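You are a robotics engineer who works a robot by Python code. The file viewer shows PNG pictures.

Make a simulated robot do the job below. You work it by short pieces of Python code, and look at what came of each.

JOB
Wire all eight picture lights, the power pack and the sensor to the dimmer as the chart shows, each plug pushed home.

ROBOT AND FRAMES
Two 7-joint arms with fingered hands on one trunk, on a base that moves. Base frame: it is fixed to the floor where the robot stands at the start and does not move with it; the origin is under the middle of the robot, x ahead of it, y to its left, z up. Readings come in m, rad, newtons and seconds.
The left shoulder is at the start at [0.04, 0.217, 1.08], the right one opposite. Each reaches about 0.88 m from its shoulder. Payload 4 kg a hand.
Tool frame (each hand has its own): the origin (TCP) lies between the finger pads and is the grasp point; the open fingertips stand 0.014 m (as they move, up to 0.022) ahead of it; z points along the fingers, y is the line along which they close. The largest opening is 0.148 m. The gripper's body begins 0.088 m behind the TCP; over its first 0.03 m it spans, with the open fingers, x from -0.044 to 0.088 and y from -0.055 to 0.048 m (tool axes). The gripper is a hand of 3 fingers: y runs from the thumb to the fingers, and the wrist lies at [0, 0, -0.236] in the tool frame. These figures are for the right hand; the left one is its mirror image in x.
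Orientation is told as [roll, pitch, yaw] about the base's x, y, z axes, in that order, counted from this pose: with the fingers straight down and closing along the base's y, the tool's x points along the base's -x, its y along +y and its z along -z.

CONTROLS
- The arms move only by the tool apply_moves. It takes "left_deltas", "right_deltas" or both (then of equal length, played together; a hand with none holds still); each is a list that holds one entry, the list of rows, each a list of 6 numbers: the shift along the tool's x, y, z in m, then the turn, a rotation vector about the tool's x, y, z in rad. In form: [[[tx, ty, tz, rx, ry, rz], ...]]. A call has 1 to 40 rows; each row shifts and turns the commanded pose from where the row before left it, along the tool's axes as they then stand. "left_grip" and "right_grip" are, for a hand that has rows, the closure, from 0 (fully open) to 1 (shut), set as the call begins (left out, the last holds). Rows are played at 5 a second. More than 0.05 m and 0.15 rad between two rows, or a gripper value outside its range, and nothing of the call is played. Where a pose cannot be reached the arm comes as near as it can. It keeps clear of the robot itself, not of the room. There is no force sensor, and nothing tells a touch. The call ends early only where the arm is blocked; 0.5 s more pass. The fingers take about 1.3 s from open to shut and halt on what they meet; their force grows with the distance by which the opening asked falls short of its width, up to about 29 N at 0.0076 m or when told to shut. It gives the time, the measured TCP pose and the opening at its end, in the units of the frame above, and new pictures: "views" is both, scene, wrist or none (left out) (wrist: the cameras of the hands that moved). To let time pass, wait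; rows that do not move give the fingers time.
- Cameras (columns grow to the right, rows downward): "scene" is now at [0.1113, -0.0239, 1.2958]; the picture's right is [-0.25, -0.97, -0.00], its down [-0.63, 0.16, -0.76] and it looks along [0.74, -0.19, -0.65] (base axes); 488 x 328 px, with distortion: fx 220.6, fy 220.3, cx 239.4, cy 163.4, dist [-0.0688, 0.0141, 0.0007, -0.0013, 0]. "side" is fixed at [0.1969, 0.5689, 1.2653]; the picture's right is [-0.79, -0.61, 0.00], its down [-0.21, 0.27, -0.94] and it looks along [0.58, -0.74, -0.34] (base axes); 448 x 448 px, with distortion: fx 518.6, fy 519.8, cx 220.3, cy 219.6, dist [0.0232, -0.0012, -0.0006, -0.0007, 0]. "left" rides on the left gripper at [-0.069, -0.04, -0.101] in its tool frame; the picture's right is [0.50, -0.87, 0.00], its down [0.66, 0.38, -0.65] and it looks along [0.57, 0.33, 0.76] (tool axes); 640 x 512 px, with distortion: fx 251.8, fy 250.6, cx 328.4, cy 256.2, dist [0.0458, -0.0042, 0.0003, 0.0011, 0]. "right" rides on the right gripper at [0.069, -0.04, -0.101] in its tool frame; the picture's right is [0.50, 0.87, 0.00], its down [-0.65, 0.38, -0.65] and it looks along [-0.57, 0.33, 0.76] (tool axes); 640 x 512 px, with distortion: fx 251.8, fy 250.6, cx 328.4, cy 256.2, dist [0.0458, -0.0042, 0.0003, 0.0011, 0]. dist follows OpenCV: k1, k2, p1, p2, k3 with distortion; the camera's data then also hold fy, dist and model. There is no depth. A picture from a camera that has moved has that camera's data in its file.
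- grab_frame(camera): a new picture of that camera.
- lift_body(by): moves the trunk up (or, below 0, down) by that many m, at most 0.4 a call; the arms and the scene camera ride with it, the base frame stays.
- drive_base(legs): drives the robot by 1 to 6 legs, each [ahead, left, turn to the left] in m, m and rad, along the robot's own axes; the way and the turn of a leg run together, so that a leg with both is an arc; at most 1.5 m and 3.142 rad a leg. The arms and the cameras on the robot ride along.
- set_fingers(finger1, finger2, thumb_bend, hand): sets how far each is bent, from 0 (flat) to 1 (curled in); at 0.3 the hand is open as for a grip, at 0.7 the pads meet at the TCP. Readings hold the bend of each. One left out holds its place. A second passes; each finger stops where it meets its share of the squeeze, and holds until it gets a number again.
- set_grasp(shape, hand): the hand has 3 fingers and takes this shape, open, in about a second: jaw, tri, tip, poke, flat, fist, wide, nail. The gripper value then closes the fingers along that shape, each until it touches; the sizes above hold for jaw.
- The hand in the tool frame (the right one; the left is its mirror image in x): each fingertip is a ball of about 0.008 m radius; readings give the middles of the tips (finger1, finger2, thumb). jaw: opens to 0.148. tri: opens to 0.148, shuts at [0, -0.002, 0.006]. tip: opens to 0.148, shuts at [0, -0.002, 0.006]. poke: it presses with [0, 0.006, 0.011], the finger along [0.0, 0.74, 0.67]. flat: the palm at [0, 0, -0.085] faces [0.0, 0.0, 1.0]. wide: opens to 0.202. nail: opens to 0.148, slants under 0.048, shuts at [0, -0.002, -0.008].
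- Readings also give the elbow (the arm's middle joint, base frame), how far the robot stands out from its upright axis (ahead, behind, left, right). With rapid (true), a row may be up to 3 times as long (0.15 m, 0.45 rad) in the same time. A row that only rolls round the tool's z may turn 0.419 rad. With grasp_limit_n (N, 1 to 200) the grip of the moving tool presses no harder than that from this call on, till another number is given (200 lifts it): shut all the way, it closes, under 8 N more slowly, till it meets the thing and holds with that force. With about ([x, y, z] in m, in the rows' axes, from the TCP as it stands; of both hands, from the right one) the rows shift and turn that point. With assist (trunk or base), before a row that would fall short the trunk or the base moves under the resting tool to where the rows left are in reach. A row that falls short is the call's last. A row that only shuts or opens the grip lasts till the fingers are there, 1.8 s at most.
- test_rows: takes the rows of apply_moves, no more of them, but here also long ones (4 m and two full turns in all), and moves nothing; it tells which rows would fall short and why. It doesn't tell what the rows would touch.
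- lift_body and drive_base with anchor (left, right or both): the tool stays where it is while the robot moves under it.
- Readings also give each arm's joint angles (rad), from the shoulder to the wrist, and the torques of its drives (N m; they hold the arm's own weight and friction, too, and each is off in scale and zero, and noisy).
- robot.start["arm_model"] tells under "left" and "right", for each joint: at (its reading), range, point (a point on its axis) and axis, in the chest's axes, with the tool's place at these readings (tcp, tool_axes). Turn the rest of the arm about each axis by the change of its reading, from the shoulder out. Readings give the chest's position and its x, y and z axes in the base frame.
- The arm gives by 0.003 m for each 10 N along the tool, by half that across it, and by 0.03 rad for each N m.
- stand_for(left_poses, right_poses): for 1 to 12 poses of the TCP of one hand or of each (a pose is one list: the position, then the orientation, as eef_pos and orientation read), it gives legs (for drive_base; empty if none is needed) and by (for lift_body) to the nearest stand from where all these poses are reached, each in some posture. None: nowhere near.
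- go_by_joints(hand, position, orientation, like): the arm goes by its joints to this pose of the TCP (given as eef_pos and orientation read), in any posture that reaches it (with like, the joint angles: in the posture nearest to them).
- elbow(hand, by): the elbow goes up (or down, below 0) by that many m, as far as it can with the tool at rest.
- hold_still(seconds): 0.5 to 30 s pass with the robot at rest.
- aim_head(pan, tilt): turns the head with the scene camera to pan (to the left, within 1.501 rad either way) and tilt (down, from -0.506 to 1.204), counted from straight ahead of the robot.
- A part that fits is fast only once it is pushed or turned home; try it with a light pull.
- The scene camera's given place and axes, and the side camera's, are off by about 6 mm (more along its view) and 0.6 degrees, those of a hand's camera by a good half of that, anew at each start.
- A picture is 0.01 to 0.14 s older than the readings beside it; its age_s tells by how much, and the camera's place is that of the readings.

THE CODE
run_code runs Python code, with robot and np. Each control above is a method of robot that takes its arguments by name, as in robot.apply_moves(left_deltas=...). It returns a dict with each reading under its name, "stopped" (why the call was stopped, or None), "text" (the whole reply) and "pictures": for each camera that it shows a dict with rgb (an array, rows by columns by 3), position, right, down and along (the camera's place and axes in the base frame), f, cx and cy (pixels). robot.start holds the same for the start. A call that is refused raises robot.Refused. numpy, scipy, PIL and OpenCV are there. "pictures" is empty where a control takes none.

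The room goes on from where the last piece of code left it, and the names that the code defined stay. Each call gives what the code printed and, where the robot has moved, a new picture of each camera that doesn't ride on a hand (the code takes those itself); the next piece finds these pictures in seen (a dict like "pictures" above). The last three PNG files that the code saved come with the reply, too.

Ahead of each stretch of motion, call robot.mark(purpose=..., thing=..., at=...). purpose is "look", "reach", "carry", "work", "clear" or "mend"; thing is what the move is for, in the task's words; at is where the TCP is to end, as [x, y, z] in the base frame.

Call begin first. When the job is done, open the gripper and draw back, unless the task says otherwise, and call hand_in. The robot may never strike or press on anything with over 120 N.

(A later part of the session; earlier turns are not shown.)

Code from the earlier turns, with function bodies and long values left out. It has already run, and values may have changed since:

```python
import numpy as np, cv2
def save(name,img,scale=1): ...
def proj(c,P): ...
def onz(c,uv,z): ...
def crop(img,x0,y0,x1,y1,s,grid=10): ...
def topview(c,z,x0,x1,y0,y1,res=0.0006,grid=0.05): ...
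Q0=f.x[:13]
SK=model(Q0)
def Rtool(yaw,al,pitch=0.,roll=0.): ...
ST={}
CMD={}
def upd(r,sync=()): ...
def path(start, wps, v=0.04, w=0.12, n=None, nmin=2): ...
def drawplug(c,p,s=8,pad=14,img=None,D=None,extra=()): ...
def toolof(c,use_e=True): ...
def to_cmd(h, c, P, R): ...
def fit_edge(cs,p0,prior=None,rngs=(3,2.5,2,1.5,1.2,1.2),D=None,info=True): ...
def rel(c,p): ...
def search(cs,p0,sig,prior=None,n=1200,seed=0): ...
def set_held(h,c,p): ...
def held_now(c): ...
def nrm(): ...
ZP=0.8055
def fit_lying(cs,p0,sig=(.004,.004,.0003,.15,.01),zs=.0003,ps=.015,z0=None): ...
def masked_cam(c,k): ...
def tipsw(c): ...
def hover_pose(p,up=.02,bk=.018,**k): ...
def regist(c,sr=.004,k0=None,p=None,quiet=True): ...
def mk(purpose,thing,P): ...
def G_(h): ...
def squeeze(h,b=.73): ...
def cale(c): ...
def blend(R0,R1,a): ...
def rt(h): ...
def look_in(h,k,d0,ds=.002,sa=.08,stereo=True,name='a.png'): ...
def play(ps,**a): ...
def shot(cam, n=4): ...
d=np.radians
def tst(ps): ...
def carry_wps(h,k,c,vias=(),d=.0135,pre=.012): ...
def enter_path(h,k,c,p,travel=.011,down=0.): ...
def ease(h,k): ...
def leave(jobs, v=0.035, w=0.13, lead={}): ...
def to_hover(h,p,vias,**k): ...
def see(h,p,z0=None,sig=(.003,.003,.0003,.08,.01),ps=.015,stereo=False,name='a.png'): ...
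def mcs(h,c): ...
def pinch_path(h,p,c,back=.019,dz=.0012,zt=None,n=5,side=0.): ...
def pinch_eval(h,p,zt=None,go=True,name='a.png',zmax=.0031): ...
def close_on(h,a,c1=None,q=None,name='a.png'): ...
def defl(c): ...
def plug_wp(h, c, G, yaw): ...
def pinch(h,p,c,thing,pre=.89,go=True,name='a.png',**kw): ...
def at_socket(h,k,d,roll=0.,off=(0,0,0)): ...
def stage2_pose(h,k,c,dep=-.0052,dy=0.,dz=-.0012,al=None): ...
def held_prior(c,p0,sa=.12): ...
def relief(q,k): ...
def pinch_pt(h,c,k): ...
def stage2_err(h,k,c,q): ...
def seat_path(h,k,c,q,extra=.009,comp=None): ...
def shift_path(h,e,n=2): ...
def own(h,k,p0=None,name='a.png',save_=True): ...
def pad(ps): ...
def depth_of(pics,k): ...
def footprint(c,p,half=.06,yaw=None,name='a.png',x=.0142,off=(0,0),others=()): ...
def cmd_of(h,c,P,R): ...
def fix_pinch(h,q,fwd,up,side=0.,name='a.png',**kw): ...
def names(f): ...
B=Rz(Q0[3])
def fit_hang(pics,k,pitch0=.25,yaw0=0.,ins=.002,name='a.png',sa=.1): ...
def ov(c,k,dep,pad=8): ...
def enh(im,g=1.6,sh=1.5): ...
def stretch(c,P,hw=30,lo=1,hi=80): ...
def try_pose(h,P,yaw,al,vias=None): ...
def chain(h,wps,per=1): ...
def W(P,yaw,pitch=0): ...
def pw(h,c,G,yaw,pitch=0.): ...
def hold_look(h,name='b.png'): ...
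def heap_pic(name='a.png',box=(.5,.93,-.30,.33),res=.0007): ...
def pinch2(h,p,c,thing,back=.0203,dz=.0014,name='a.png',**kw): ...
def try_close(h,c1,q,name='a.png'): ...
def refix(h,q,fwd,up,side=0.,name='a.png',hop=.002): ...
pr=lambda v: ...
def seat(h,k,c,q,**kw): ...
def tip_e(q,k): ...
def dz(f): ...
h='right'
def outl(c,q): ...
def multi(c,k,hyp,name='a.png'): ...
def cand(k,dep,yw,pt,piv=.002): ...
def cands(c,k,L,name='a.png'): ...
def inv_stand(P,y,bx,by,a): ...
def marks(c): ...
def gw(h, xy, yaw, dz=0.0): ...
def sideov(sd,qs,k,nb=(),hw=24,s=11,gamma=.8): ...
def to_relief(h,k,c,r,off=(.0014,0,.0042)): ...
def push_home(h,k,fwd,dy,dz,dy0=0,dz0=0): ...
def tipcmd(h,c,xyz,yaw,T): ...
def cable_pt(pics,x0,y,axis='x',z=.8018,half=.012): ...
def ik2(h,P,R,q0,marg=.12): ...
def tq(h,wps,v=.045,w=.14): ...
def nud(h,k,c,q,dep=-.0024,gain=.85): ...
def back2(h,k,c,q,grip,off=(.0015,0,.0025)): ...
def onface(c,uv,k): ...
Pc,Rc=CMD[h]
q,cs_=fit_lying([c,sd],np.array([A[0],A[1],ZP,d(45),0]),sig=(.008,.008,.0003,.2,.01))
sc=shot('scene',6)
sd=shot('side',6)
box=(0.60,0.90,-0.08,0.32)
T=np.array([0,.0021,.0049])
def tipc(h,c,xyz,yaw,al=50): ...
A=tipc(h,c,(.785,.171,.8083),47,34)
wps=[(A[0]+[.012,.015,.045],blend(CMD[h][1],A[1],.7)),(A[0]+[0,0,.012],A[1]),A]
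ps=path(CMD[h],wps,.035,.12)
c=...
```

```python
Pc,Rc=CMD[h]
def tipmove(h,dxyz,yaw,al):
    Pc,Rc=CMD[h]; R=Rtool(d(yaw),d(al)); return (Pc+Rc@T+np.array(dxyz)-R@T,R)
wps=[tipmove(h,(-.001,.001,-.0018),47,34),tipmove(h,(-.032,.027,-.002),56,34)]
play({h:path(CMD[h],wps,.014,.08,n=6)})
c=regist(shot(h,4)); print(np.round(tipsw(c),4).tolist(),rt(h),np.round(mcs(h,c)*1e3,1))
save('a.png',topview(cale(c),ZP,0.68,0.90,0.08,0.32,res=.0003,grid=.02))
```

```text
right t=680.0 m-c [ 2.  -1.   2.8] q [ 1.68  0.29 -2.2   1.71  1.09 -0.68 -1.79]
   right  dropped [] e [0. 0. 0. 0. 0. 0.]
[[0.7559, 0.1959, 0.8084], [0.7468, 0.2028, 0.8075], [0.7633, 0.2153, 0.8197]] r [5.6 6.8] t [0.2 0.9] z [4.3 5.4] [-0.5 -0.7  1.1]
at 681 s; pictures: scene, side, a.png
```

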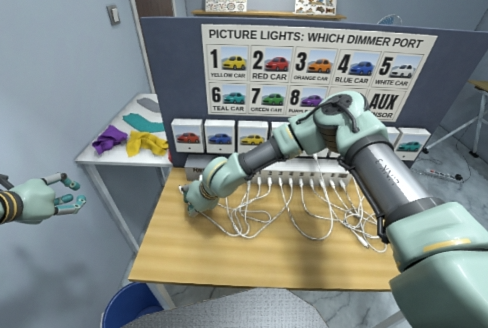

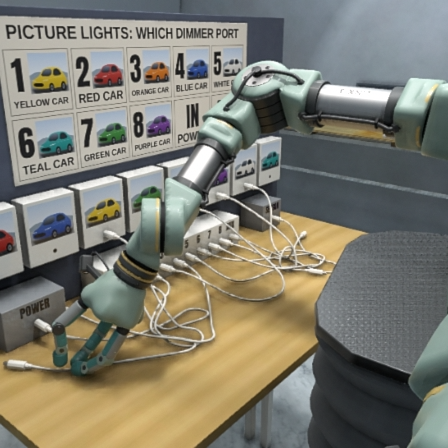

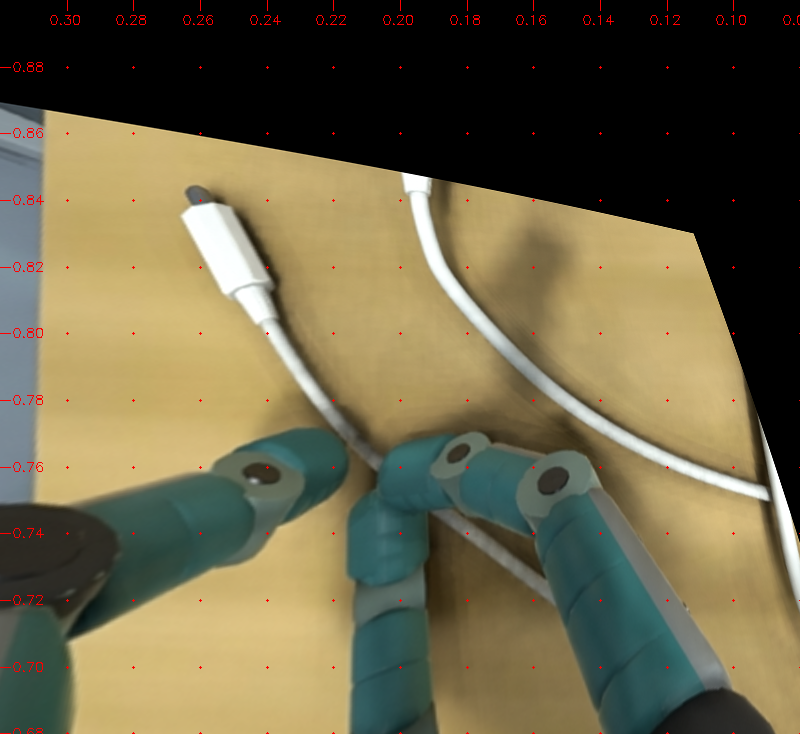

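```python
play({h:path(CMD[h],[tipmove(h,(-.009,.011,0),56,34)],.012,.08,n=2)})
c=regist(shot(h,4))
p,cs_=fit_lying([c],np.array([.828,.264,ZP,d(25),0]),sig=(.005,.005,.0003,.15,.01))
Hh=hover_pose(p,up=.016,bk=.014)
Pc,Rc=CMD[h]
wps=[(Pc+[.002,.002,.014],Rc),Hh]
ps=path(CMD[h],wps,.03,.12)
mk('reach','red light plug',Hh[0])
play({h:ps[:1]}); play({h:ps[1:]},right_grip=.879)
c,q=see(h,p,sig=(.004,.004,.0003,.15,.01))
```

```text
right t=682.1 m-c [ 1.9 -2.7  1.6] q [ 1.67  0.26 -2.19  1.72  1.08 -0.71 -1.75]
   right  dropped [] e [0. 0. 0. 0. 0. 0.]
   edges [223] sd mm [0.13 0.26 0.26] deg [0.4 0.5]
front [0.8313 0.2615 0.8054] yaw 23.4 pitch 0.7
  right t=682.9 m-c [ 0.  -1.9  1.3] q [ 1.7   0.26 -2.19  1.73  1.12 -0.71 -1.76]
  right t=684.8 m-c [-1.  -0.9 -0.3] q [ 1.5   0.11 -2.02  1.58  0.88 -1.33 -0.96]
   right  dropped [] e [0. 0. 0. 0. 0. 0.]
   edges [89] sd mm [0.21 0.31 0.33] deg [0.4 0.7]
front [0.8301 0.2634 0.8055] yaw 35.1 pitch 0.3
at 685 s; pictures: scene, side, a.png
```

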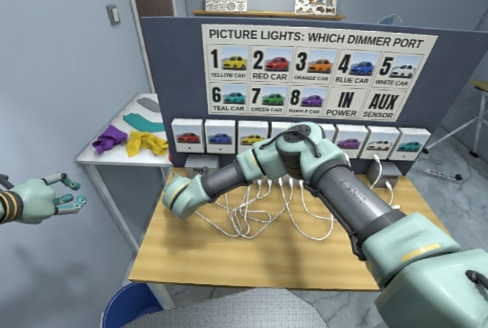

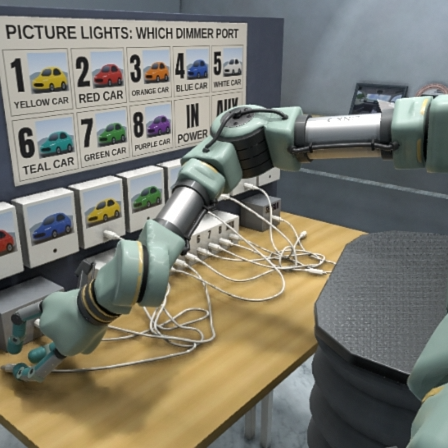

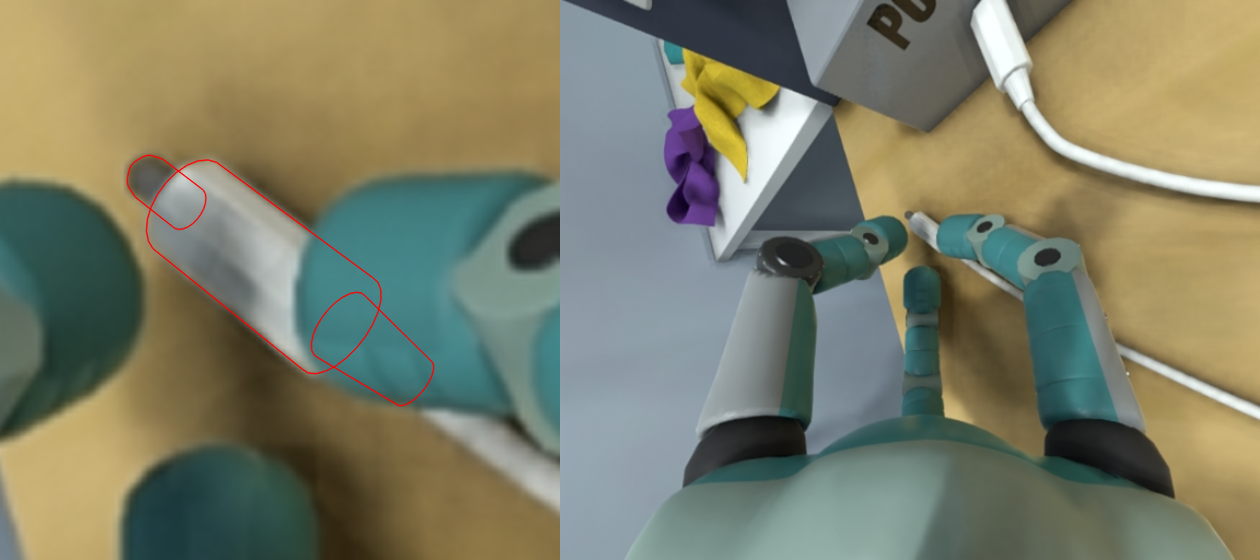

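```python
c1,q1=pinch(h,q,c,'red light plug',go=False,back=.0203,dz=.0004)
```

```text
settled m-c [-0.5 -0.4 -0.5]
  right t=686.4 m-c [ 0.9 -1.5  2.2] q [ 1.49  0.17 -2.05  1.53  0.72 -1.02 -1.18]
   right  dropped [] e [0. 0. 0. 0. 0. 0.]
   edges [99] sd mm [0.12 0.29 0.3 ] deg [0.4 0.7]
front [0.8312 0.2631 0.8054] yaw 36.3 pitch 0.2
  settled m-c [ 0.9 -0.9  1.2]
  right before squeeze: behind 19.8 side -0.3 tips above axis 1.4 defl 0.9 yaw err -1.4
  NOT squeezed
at 687 s; pictures: scene, side, a.png
```

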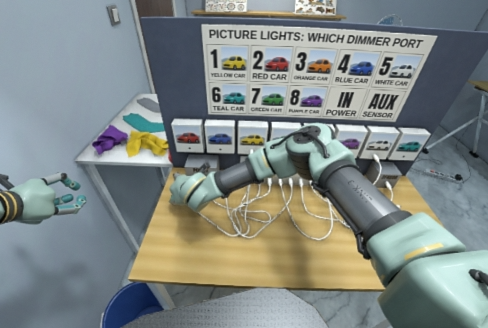

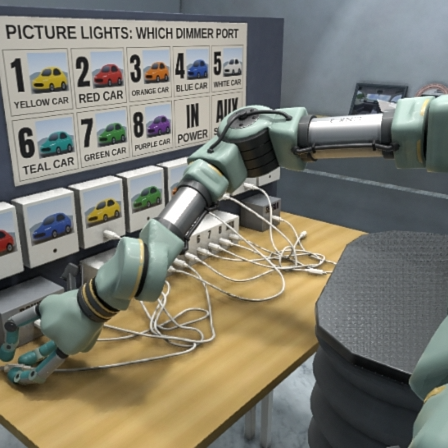

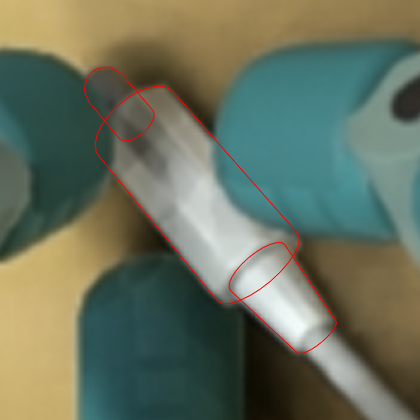

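```python
squeeze.__defaults__=(0.718,)
c,q=close_on(h,.0198)
squeeze.__defaults__=(0.73,)
print(rt(h))
k='red'
vias=[pw(h,c,(.822,.25,.85),29,0),pw(h,c,(.848,.235,.915),12,0)]
wps=carry_wps(h,k,c,vias,pre=.009)
bias=B@np.array([-.0003,-.001,.0046])
wps=wps[:-2]+[(P+bias,R) for P,R in wps[-2:]]
ps=path(CMD[h],wps,.045,.14)
print(len(ps))
if defl(c)>2.6:
    mk('carry','red light plug',wps[-1][0])
    play({h:ps})
    c,q=own(h,k,name='b.png')
    print('tip',np.round(tip_e(q,k)*1e3,1),rt(h),np.round(mcs(h,c)@B*1e3,1))
```

```text
tips [[10.9, 4.6, 8.4], [-12.4, 4.7, 8.2], [0.2, -16.2, 6.0]]
   right  dropped [] e [0. 0. 0. 0. 0. 0.]
   edges [85] sd mm [0.15 0.43 0.47] deg [0.6 0.9]
front [0.8329 0.2676 0.805 ] yaw 36.8 pitch 1.3 | ahead 20.5 side 0.6 up -2.4 | alpha 48.8 yaw-in-hand -2.0
  after squeeze: defl 3.1
r [11.7 13.1] t [1.5 2.1] z [8.4 8.2]
7
  right t=689.8 m-c [ 0.3 -1.4  1.6] q [ 1.7  -0.02 -1.97  1.28  1.4  -1.58 -0.85]
   right red dropped [] e [-0.1 -0.2 -0.1  0.2 -0.1 -0. ]
   edges [71] sd mm [0.45 0.39 0.73] deg [0.9 1.8]
   ahead 20.5 side 0.7 up -4.6 | alpha 46.9 yaw-in-hand -6.0 defl 0.0
   front vs red: depth -14.0 side 2.4 up 2.8 | tip side 3.1 up 3.1 | yaw 4.0 pitch 1.8
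tip [-4.5  3.1  3.1] r [11.9 13.4] t [0.6 1.4] z [9.1 7.6] [-0.5  0.5  0.3]
at 691 s; pictures: scene, side, a.png, b.png
```

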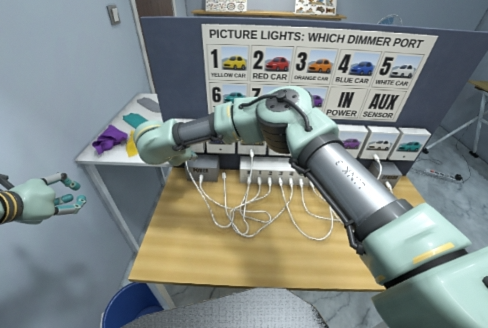

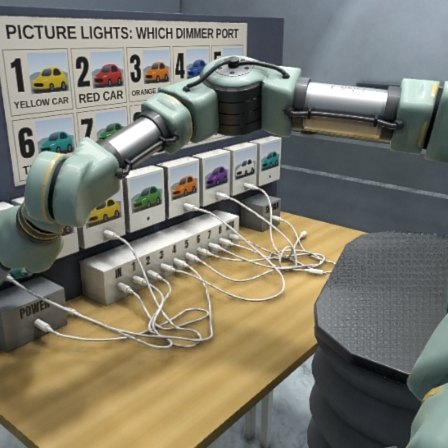

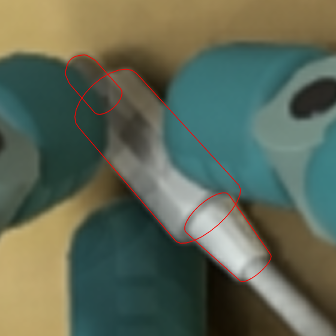

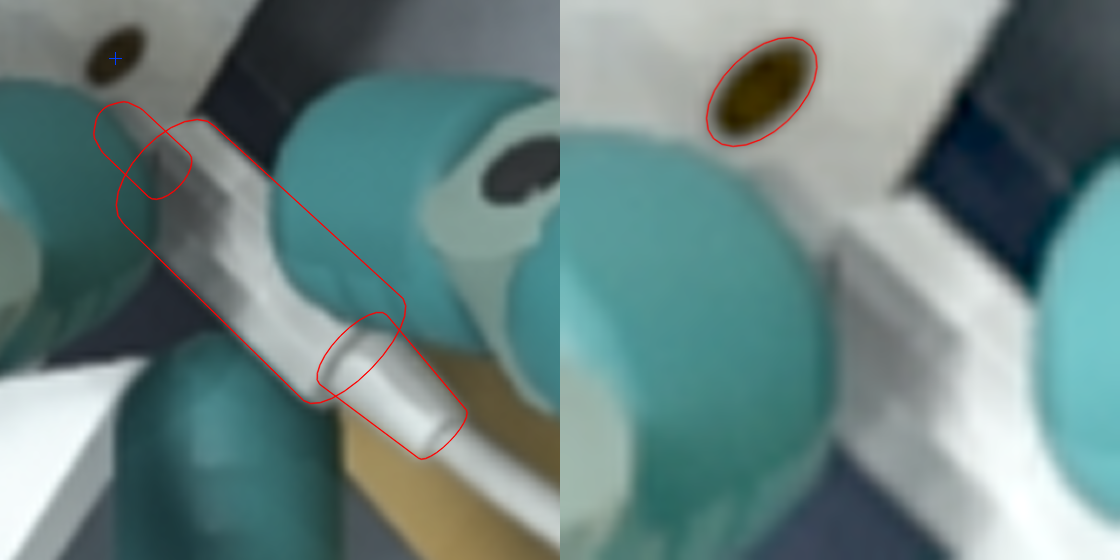

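```python
def quick(h,k):
    c=shot(h,2); pe=held_now(c); regist(c,k0=k,p=pe); pe=held_now(c)
    pr=held_prior(c,pe,.05); cs=[masked_cam(c,k)]
    q=search(cs,pe,(.001,.001,.001,.04,.04),pr,n=200); q=fit_edge(cs,q,pr,rngs=(1.5,1.2))
    set_held(h,c,q); print('  ',rel(c,q),'defl',defl(c),'tip',np.round(tip_e(q,k)*1e3,1),'yaw/pitch',np.round(np.degrees([q[3]-Q0[3],q[4]]),1))
    return c,q,cs
mk('work','red light plug',SK[k]-0.03*nrm())
A=to_cmd(h,c,*at_socket(h,k,.0118,off=np.array([0,0,.0005])))
play({h:[((CMD[h][0]+2*A[0])/3,blend(CMD[h][1],A[1],.67)),A]})
c,q,cs_=quick(h,k); ca,qa=cs_[0],q.copy()
e=tip_e(q,k)*1e3
if abs(e[1])<1.8 and abs(e[2])<1.8:
    ps=enter_path(h,k,c,q,travel=.007)
    play({h:[ps[i] for i in (0,2,3,4,5,7)]})
    c,q,_=look_in(h,k,-.0058,stereo=False,name='b.png')
    print(rt(h))
save('a.png',drawplug(ca,qa,12,14,extra=[SK[k]]))
```

```text
right t=692.1 m-c [0.5 0.2 0.3] q [ 1.68 -0.05 -1.96  1.19  1.46 -1.61 -0.85]
   right red dropped [] e [-0.7 -0.3 -0.1  0.3 -0.6 -0.1]
   edges [24] sd mm [0.54 0.77 1.27] deg [1.8 2.6]
   ahead 20.7 side 1.3 up -8.3 | alpha 45.6 yaw-in-hand -8.2 defl -1.4 tip [-1.3  0.4 -3.1] yaw/pitch [2.4 1.7]
at 693 s; pictures: scene, side, a.png
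```

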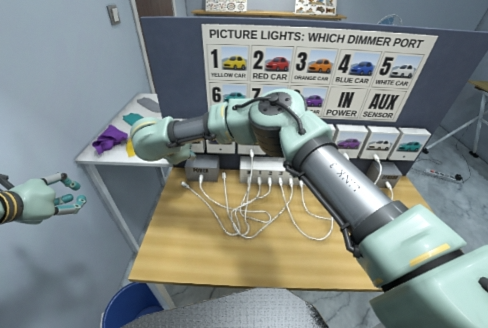

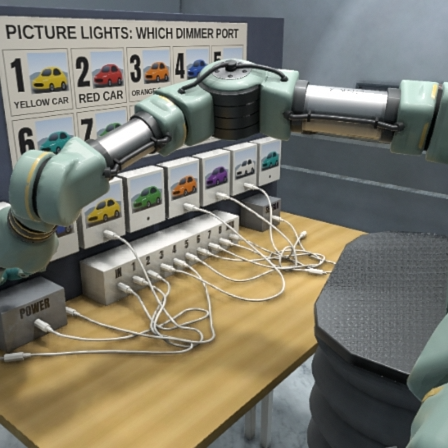

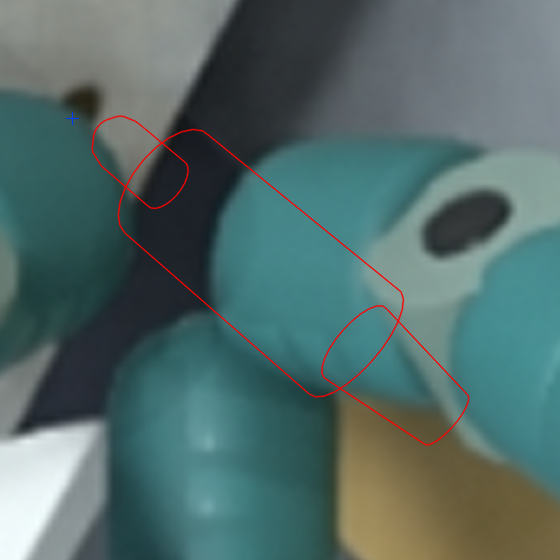

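```python
sc=shot('scene',6); sd=shot('side',6)
A=onz(cale(sd),(6,359),ZP)
p,cs_=fit_lying([sc,sd],np.array([A[0],A[1],ZP,d(49),0]),sig=(.006,.006,.0003,.2,.01))
box=(0.60,0.90,-0.08,0.33)
save('a.png',np.hstack([topview(cale(x),.8025,*box,res=.00045,grid=.02) for x in (sc,sd)]))
for x in (.785,.77): print(x,cable_pt([sc,sd],x,.175-(.785-x)*1.1,axis='x'))
dz('cable_pt'); dz('pinch_path'); dz('pinch_eval'); dz('Rtool')
```

```text
edges [30, 51] sd mm [0.75 0.7  0.34] deg [2.1 0.8]
front [0.8541 0.2512 0.8054] yaw 50.5 pitch -0.2
0.785 [0.7895 0.7915]
0.77 [0.7712 0.7734]
cable_pt (pics, x0, y, axis='x', z=0.8018, half=0.012) BUILD_LIST =>out; pics GET_ITER EXTENDED_ARG to L10 =>c_; np linspace|self half UNARY_NEGATIVE half 49 CALL =>t; np array|self t GET_ITER a b SWAP BUILD_LIST SWAP GET_ITER to L7 =>a; (-0.003, 0, 0.003) GET_ITER GET_ITER to L6 =>b, axis; 'x' bool(==) to L4 x0, a + y, b + z BUILD_LIST to L5 x0, b + y, a + z BUILD_LIST LIST_APPEND to L3 END_FOR POP_TOP to L2 END_FOR POP_TOP SWAP =>b; =>a; CALL =>P; proj cale c_ CALL P CALL astype|self np float32 CALL =>u; cv2 remap|self c_ 'rgb' BINARY_SUBSCR None None BUILD_SLICE None None BUILD_SLICE 2 BUILD_TUPLE BINARY_SUBSCR astype|self np float32 CALL u None None BUILD_SLICE 0 BUILD_TUPLE BINARY_SUBSCR reshape|self -1 1 CALL u None None BUILD_SLICE 1 BUILD_TUPLE BINARY_SUBSCR reshape|self -1 1 CALL cv2 INTER_CUBIC CALL reshape|self -1 3 CALL mean|self 1 CALL =>v; np clip|self v, v max|self CALL np median|self v CALL + 2 / - 0 None CALL =>v, out; append|self v, t * sum|self CALL v sum|self CALL / axis 'x' bool(==) to L8 x0 to L9 y + CALL POP_TOP EXTENDED_ARG to L1 END_FOR POP_TOP np round|self out 4 CALL RETURN_VALUE SWAP POP_TOP SWAP =>b; =>a; RERAISE
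pinch_path (h, p, c, back=0.019, dz=0.0012, zt=None, n=5, side=0.0) grasp_pose p, back dz, zt ('zt',) CALL_KW UNPACK_SEQUENCE =>P, R; to_cmd h, c P, R CALL UNPACK_SEQUENCE =>Pc, Rc; mcs h, c CALL =>mc; print '  settled m-c' np round|self mc 1000.0 * 1 CALL CALL POP_TOP Pc np r_ 0.5 mc None 2 BINARY_SLICE MC h BINARY_SUBSCR None 2 BINARY_SLICE - * mc 2 BINARY_SUBSCR 0.0003 - BUILD_TUPLE BINARY_SUBSCR + =>Pc; path CMD h BINARY_SUBSCR Pc BUILD_LIST (0, 0, 0.01) LIST_EXTEND + 0.002 Rz p 3 BINARY_SUBSCR CALL None None BUILD_SLICE 0 BUILD_TUPLE BINARY_SUBSCR * - side Rz p 3 BINARY_SUBSCR CALL None None BUILD_SLICE 1 BUILD_TUPLE BINARY_SUBSCR * + Rc BUILD_TUPLE Pc, Rc BUILD_TUPLE BUILD_LIST n ('n',) CALL_KW RETURN_VALUE
pinch_eval (h, p, zt=None, go=True, name='a.png', zmax=0.0031) regist shot h 3 CALL CALL =>c1; fit_lying c1 BUILD_LIST p (0.0015, 0.0015, 0.0003, 0.06, 0.01) zt ('sig', 'z0') CALL_KW UNPACK_SEQUENCE =>q, cs1; print '  settled m-c' np round|self mcs h, c1 CALL 1000.0 * 1 CALL CALL POP_TOP toolof c1 CALL UNPACK_SEQUENCE =>Pt, Rt; Pt, Rt SIDE h BINARY_SUBSCR 0.0074 0.006 BUILD_LIST @ + =>G; Rz q 3 BINARY_SUBSCR CALL None None BUILD_SLICE 0 BUILD_TUPLE BINARY_SUBSCR =>X, q; None 3 BINARY_SLICE G - X @ =>a, q; None 3 BINARY_SLICE G - Rz q 3 BINARY_SUBSCR CALL None None BUILD_SLICE 1 BUILD_TUPLE BINARY_SUBSCR @ =>sd, G; 2 BINARY_SUBSCR q 2 BINARY_SUBSCR - =>zz; defl c1 CALL =>dfl; print '  %s before squeeze: behind %.1f side %.1f tips above axis %.1f defl %.1f yaw err %.1f' h, a 1000.0 * sd 1000.0 * zz 1000.0 * dfl np degrees|self np arcsin|self Rt None None BUILD_SLICE 0 BUILD_TUPLE BINARY_SUBSCR X @ CALL CALL BUILD_TUPLE % CALL POP_TOP go TO_BOOL to L4 0.0172 a SWAP COPY bool(<) to L1 0.0215 bool(<) to L4 to L2 POP_TOP to L4 abs sd CALL 0.0025 bool(<) to L4 -0.0005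 zz SWAP COPY bool(<) to L3 zmax bool(<) to L5 to L4 POP_TOP save name drawplug cs1 0 BINARY_SUBSCR q 14 ('pad',) CALL_KW 0.75 CALL POP_TOP print '  NOT squeezed' CALL POP_TOP c1, q BUILD_TUPLE RETURN_VALUE close_on h, a cs1 0 BINARY_SUBSCR q, name CALL RETURN_VALUE
Rtool (yaw, al, pitch=0.0, roll=0.0) np array|self np sin|self al CALL 0 np cos|self al CALL UNARY_NEGATIVE BUILD_LIST CALL =>z; np array|self np cos|self al CALL 0 np sin|self al CALL BUILD_LIST CALL UNARY_NEGATIVE =>y; np cross|self y, z CALL =>x; Rz yaw CALL Rot from_euler|self 'y' pitch UNARY_NEGATIVE CALL as_matrix|self CALL @ Rot from_euler|self 'x' roll CALL as_matrix|self CALL @ np stack|self x, y z BUILD_LIST 1 CALL @ RETURN_VALUE
at 693 s; pictures: a.png
```

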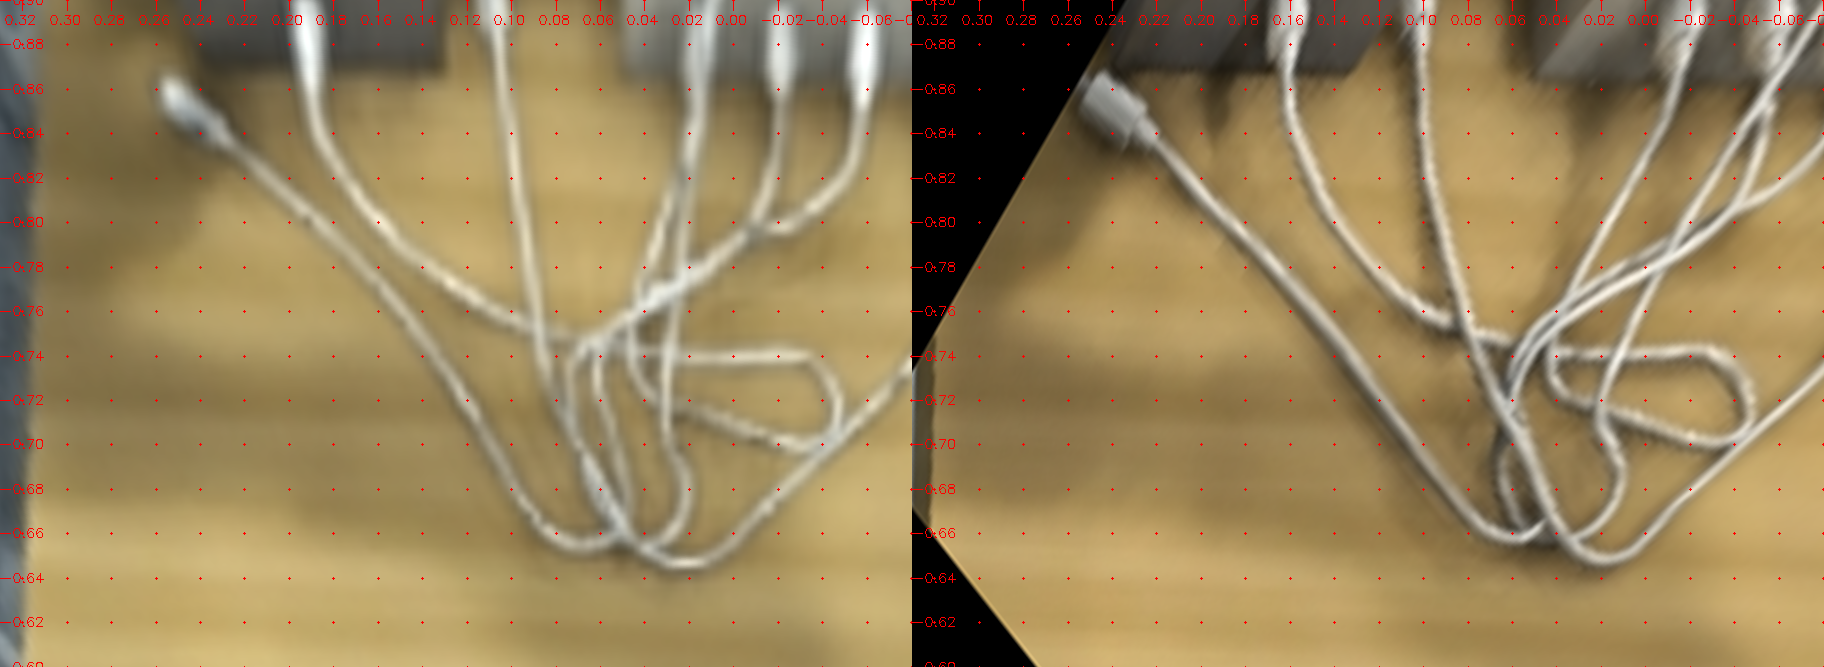

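```python
c=regist(shot(h,3))
T=np.array([0,.0027,.0051])
A=tipc(h,c,(.7905,.175,.8072),48,34)
Pc,Rc=CMD[h]
mk('mend','red light plug: swing it to the table edge for a lower pinch',A[0])
wps=[(Pc+[-.03,0,.002],blend(Rc,A[1],.1)),(A[0]+[.012,.018,.06],blend(Rc,A[1],.75)),(A[0]+[0,0,.012],A[1]),A]
ps=path(CMD[h],wps,.04,.13)
if tst({h:ps}):
    play({h:ps})
    c=regist(shot(h,4)); print(np.round(tipsw(c),4).tolist(),rt(h),np.round(mcs(h,c)*1e3,1))
    save('a.png',c['rgb'],1.4)
```

```text
right red dropped [] e [-1.7  0.7  0.1 -0.7 -1.  -0.3]
10 rows: every row is in reach
right fingertips at the last pose, as now bent (base frame): [[0.795, 0.167, 0.803], [0.784, 0.176, 0.803], [0.802, 0.184, 0.816]]
  right t=695.9 m-c [-0.2 -0.6  4.6] q [ 1.52  0.4  -1.96  1.65  1.17 -0.9  -1.88]
   right  dropped [] e [0. 0. 0. 0. 0. 0.]
[[0.794, 0.1707, 0.8092], [0.786, 0.1778, 0.8093], [0.8008, 0.1858, 0.8193]] r [5.8 6. ] t [0.4 0.6] z [5.6 5.4] [-0.1  0.2  3. ]
at 696 s; pictures: scene, side, a.png
```

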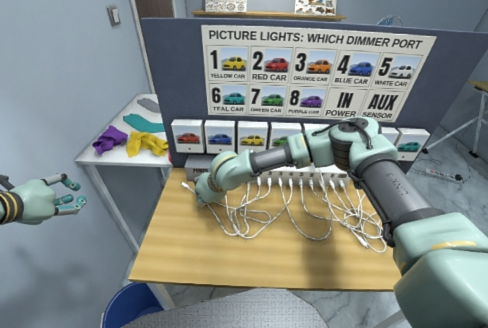

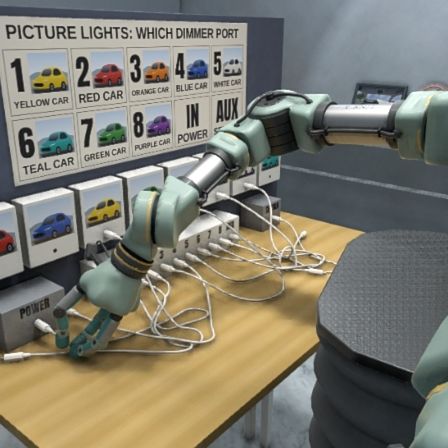

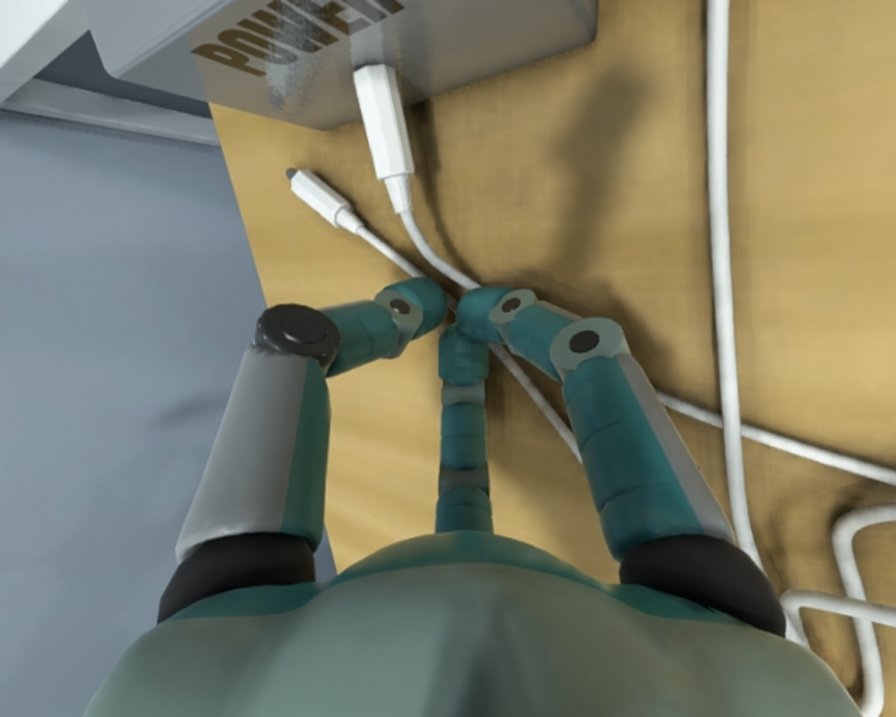

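```python
wps=[tipmove(h,(-.036,.032,.0008),50,34),tipmove(h,(-.030,.068,.0010),46,34)]
play({h:path(CMD[h],wps,.018,.08)})
c=regist(shot(h,4)); print(np.round(tipsw(c),4).tolist(),rt(h),np.round(mcs(h,c)*1e3,1))
save('a.png',topview(cale(c),ZP,0.70,0.92,0.14,0.36,res=.00027,grid=.02))
```

```text
right t=697.8 m-c [ 1.8 -4.   3.4] q [ 1.51  0.23 -1.94  1.6   1.17 -1.02 -1.7 ]
   right  dropped [] e [0. 0. 0. 0. 0. 0.]
[[0.7658, 0.2386, 0.8084], [0.7569, 0.2427, 0.8094], [0.7728, 0.2513, 0.8196]] r [4.2 6.6] t [ 0.5 -0.6] z [7.4 4.8] [ 1.5 -1.9  2.3]
at 698 s; pictures: scene, side, a.png
```

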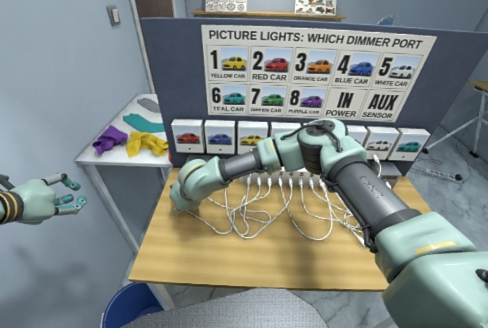

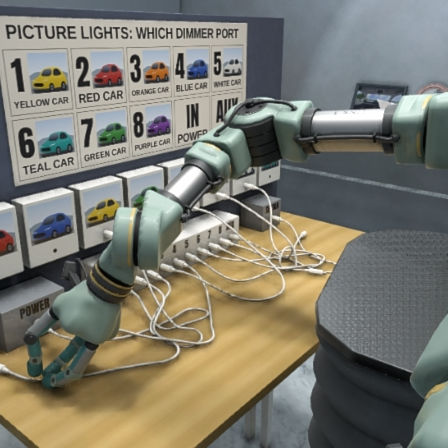

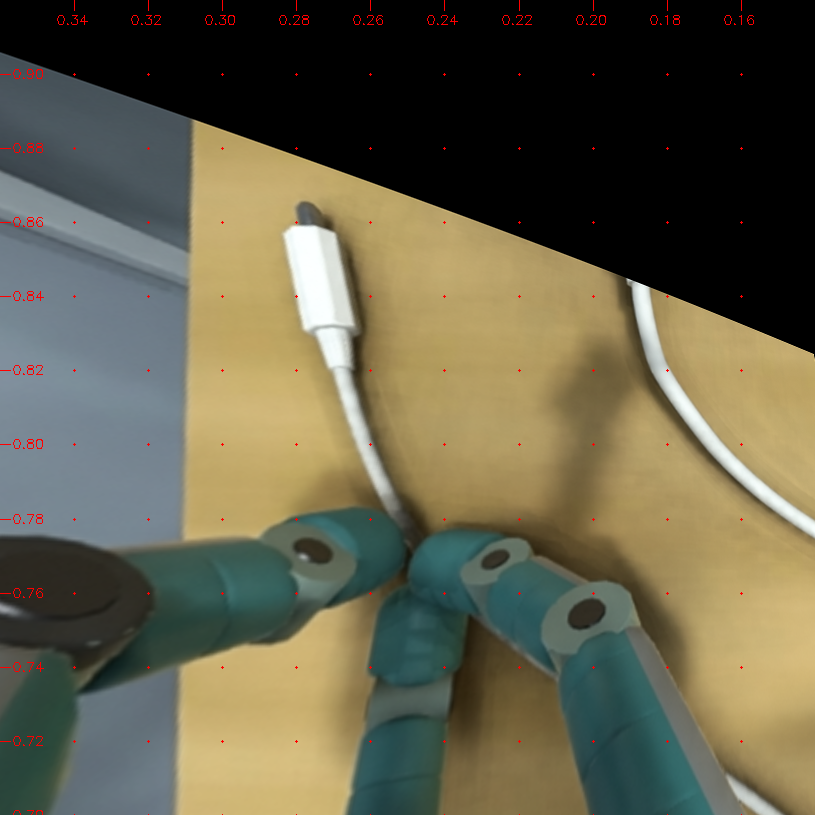

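```python
def edge_y(c,xs):
    out=[]
    for x in xs:
        ys=np.linspace(.295,.335,161); P=np.array([[x,y,.7995] for y in ys]); u=proj(cale(c),P).astype(np.float32)
        im=c['rgb'].astype(np.float32); v=cv2.remap(im[:,:,0]-im[:,:,2],u[:,0].reshape(-1,1),u[:,1].reshape(-1,1),cv2.INTER_LINEAR).ravel()
        g=-np.convolve(np.gradient(v),np.ones(7)/7,'same'); i=np.argmax(g[8:-8])+8; out.append(round(ys[i],4))
    return out
print(edge_y(c,(.80,.82,.84,.86)))
play({h:path(CMD[h],[tipmove(h,(0.0,.035,0),52,34)],.016,.08)})
c=regist(shot(h,4)); print(np.round(tipsw(c),4).tolist(),rt(h),np.round(mcs(h,c)*1e3,1))
print(edge_y(c,(.80,.82,.84,.86)))
save('a.png',topview(cale(c),ZP,0.70,0.92,0.16,0.38,res=.00027,grid=.02))
```

```text
[np.float64(0.3167), np.float64(0.3167), np.float64(0.3163), np.float64(0.3157)]
  right t=699.7 m-c [ 2.9 -4.4  1.6] q [ 1.5   0.16 -1.93  1.48  1.24 -0.92 -1.9 ]
   right  dropped [] e [0. 0. 0. 0. 0. 0.]
[[0.7654, 0.2718, 0.8089], [0.7558, 0.276, 0.8099], [0.771, 0.2852, 0.8201]] r [4.2 7. ] t [0.5 0.3] z [7.4 5.1] [ 1.1 -4.1  2.8]
[np.float64(0.316), np.float64(0.3077), np.float64(0.3117), np.float64(0.3145)]
at 700 s; pictures: scene, side, a.png
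```

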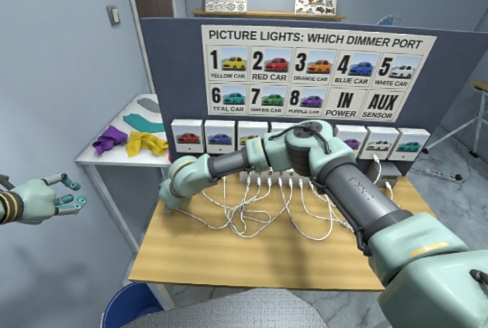

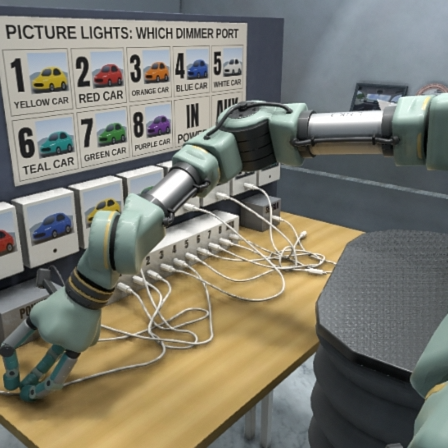

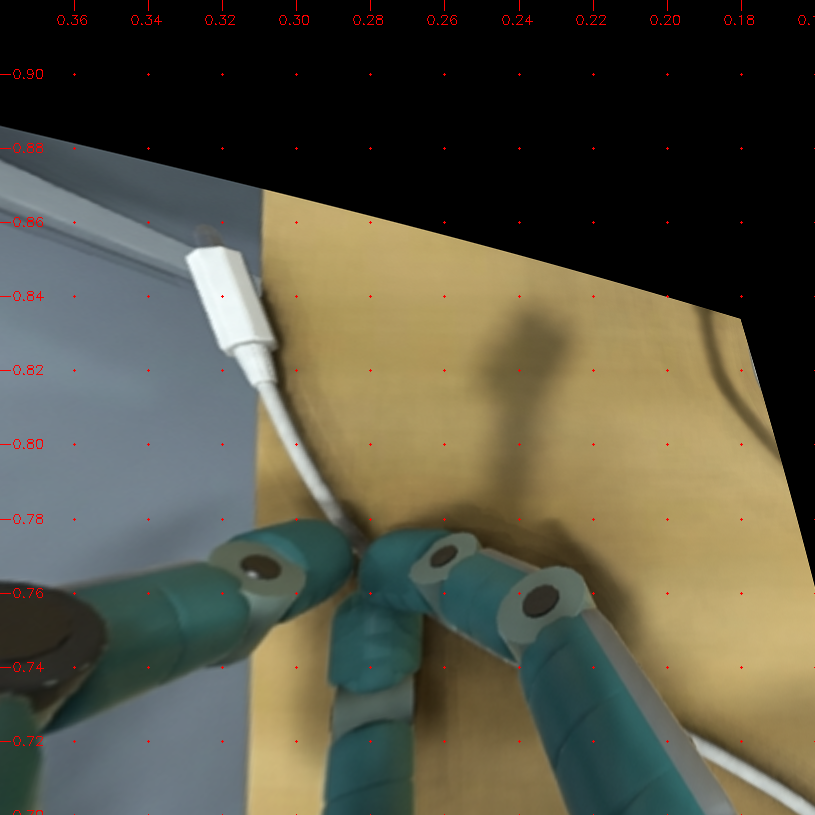

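```python
Pc,Rc=CMD[h]
mc=mcs(h,c)
up1=(Pc+[mc[0]*.5,mc[1]*.7,.006],Rc); up2=(Pc+[.006,.002,.018],Rc)
mk('reach','red light plug',(.83,.31,.81))
play({h:[up1,up2]})
c=regist(shot(h,4))
p,cs_=fit_lying([c],np.array([.848,.32,ZP,d(28),0]),sig=(.006,.006,.001,.2,.05),ps=.1,z0=ZP)
save('a.png',np.hstack([topview(cale(c),ZP,0.72,0.90,0.20,0.38,res=.0003,grid=.02),cv2.resize(drawplug(cs_[0],p,12,14),(600,600))]))
```

```text
right t=701.3 m-c [ 0.2 -1.6 -0.5] q [ 1.53  0.15 -1.92  1.47  1.29 -0.92 -1.93]
   right  dropped [] e [0. 0. 0. 0. 0. 0.]
   edges [45] sd mm [0.32 0.63 0.85] deg [2.7 3.5]
front [0.8705 0.3141 0.8047] yaw -8.0 pitch -3.6
Traceback (most recent call last):
  File "code414", line 8, in <module>
    save('a.png',np.hstack([topview(cale(c),ZP,0.72,0.90,0.20,0.38,res=.0003,grid=.02),cv2.resize(drawplug(cs_[0],p,12,14),(600,600))]))
                 ~~~~~~~~~^^^^^^^^^^^^^^^^^^^^^^^^^^^^^^^^^^^^^^^^^^^^^^^^^^^^^^^^^^^^^^^^^^^^^^^^^^^^^^^^^^^^^^^^^^^^^^^^^^^^^^^^^^^^^
ValueError: all the input array dimensions except for the concatenation axis must match exactly, but along dimension 0, the array at index 0 has size 601 and the array at index 1 has size 600
at 701 s; pictures: scene, side
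```

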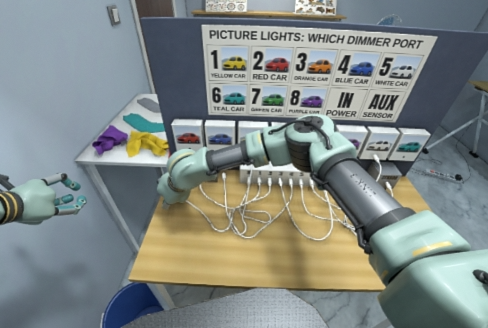

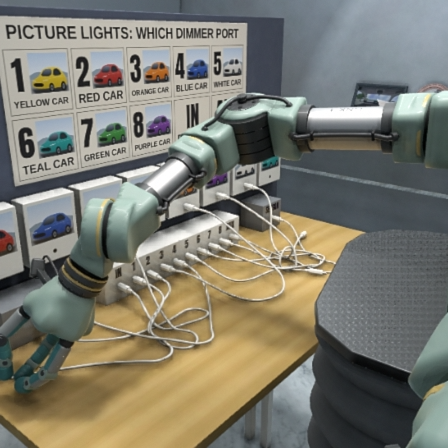

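```python
save('a.png',topview(cale(c),ZP,0.72,0.90,0.20,0.38,res=.00025,grid=.02))
save('b.png',c['rgb'],1.6)
```

```text
at 701 s; pictures: a.png, b.png
```

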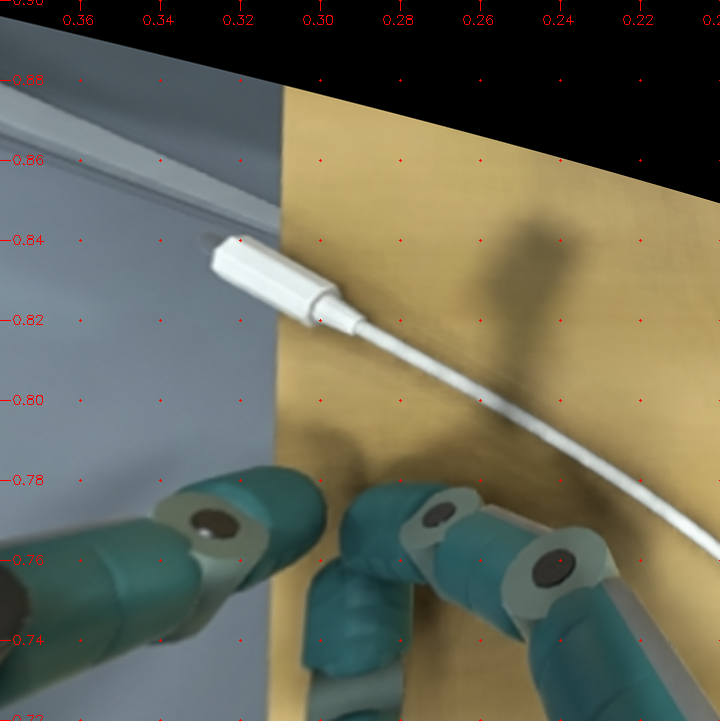

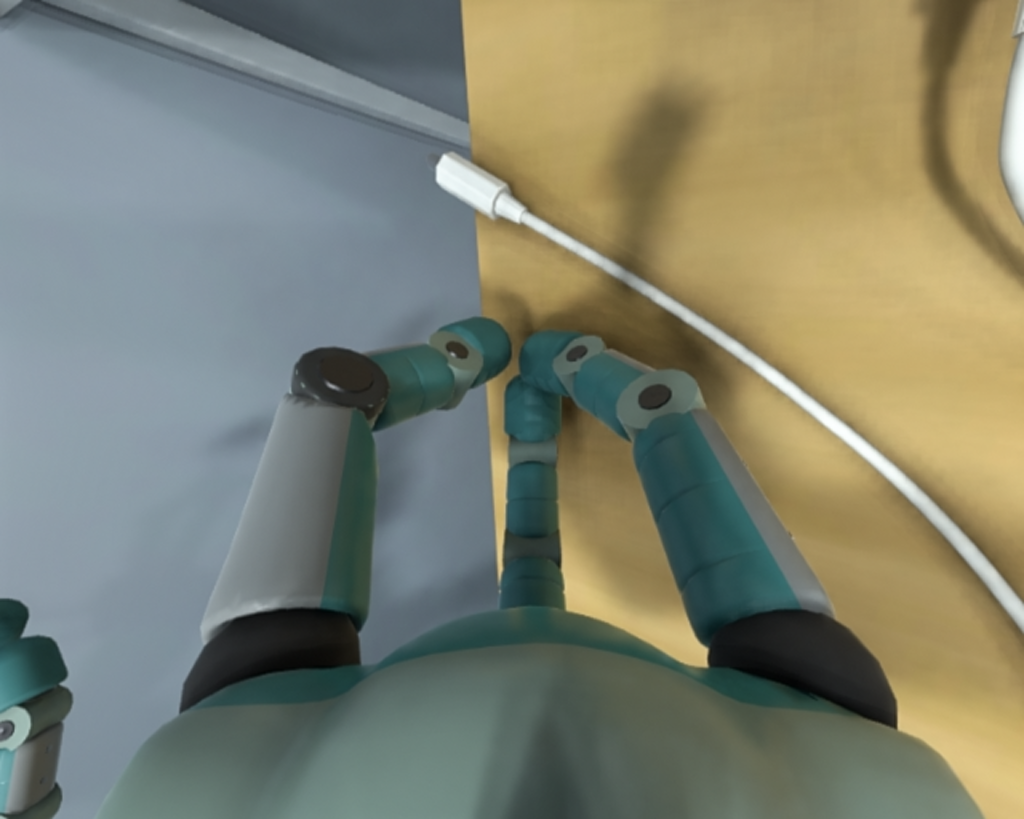

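```python
cl=regist(shot('left',5)); sc=shot('scene',5)
p,cs_=fit_lying([c],np.array([.837,.322,ZP,d(59),0]),sig=(.003,.003,.001,.1,.05),ps=.1,zs=.002,z0=ZP)
save('a.png',np.hstack([cv2.resize(drawplug(cs_[0],p,12,14),(600,600)),cv2.resize(drawplug(cale(cl),p,14,25),(600,600))]))
print(edge_y(c,(.78,.80,.86,.87)))
# knuckle discs of finger1 in the tool frame (open hand picture values)
Pt,Rt=toolof(c); cc=cale(c); P0=np.array(cc['position'])
for nm,uv in [('k2 open',(444.5,235)),('k1 open',(388,207.5)),('k2 now',(409.5,248)),('k1 now',(361,221))]:
    dr=Rt.T@(onz(cc,uv,0.5)-P0); o=Rt.T@(P0-Pt); n=np.array([.5,-.866,0])
    t=(.0095-o@n)/(dr@n); X_=o+t*dr-.0095*n; print(nm,np.round(X_*1e3,1))
save('b.png',topview(cale(sc),.8025,0.60,0.90,-0.08,0.33,res=.00045,grid=.02))
```

```text
left red dropped [] e [ 0.3  0.4 -0.1 -0.9  0.9  0.8]
   edges [139] sd mm [0.21 0.58 0.68] deg [0.4 1.5]
front [0.8359 0.3212 0.8052] yaw 61.0 pitch -3.4
[np.float64(0.3077), np.float64(0.3155), np.float64(0.3137), np.float64(0.3137)]
k2 open [ 41.2  23.8 -40.6]
k1 open [ 29.4  17.  -11.2]
k2 now [ 31.4  18.1 -40.3]
k1 now [ 18.4  10.6 -11.9]
at 701 s; pictures: a.png, b.png
```

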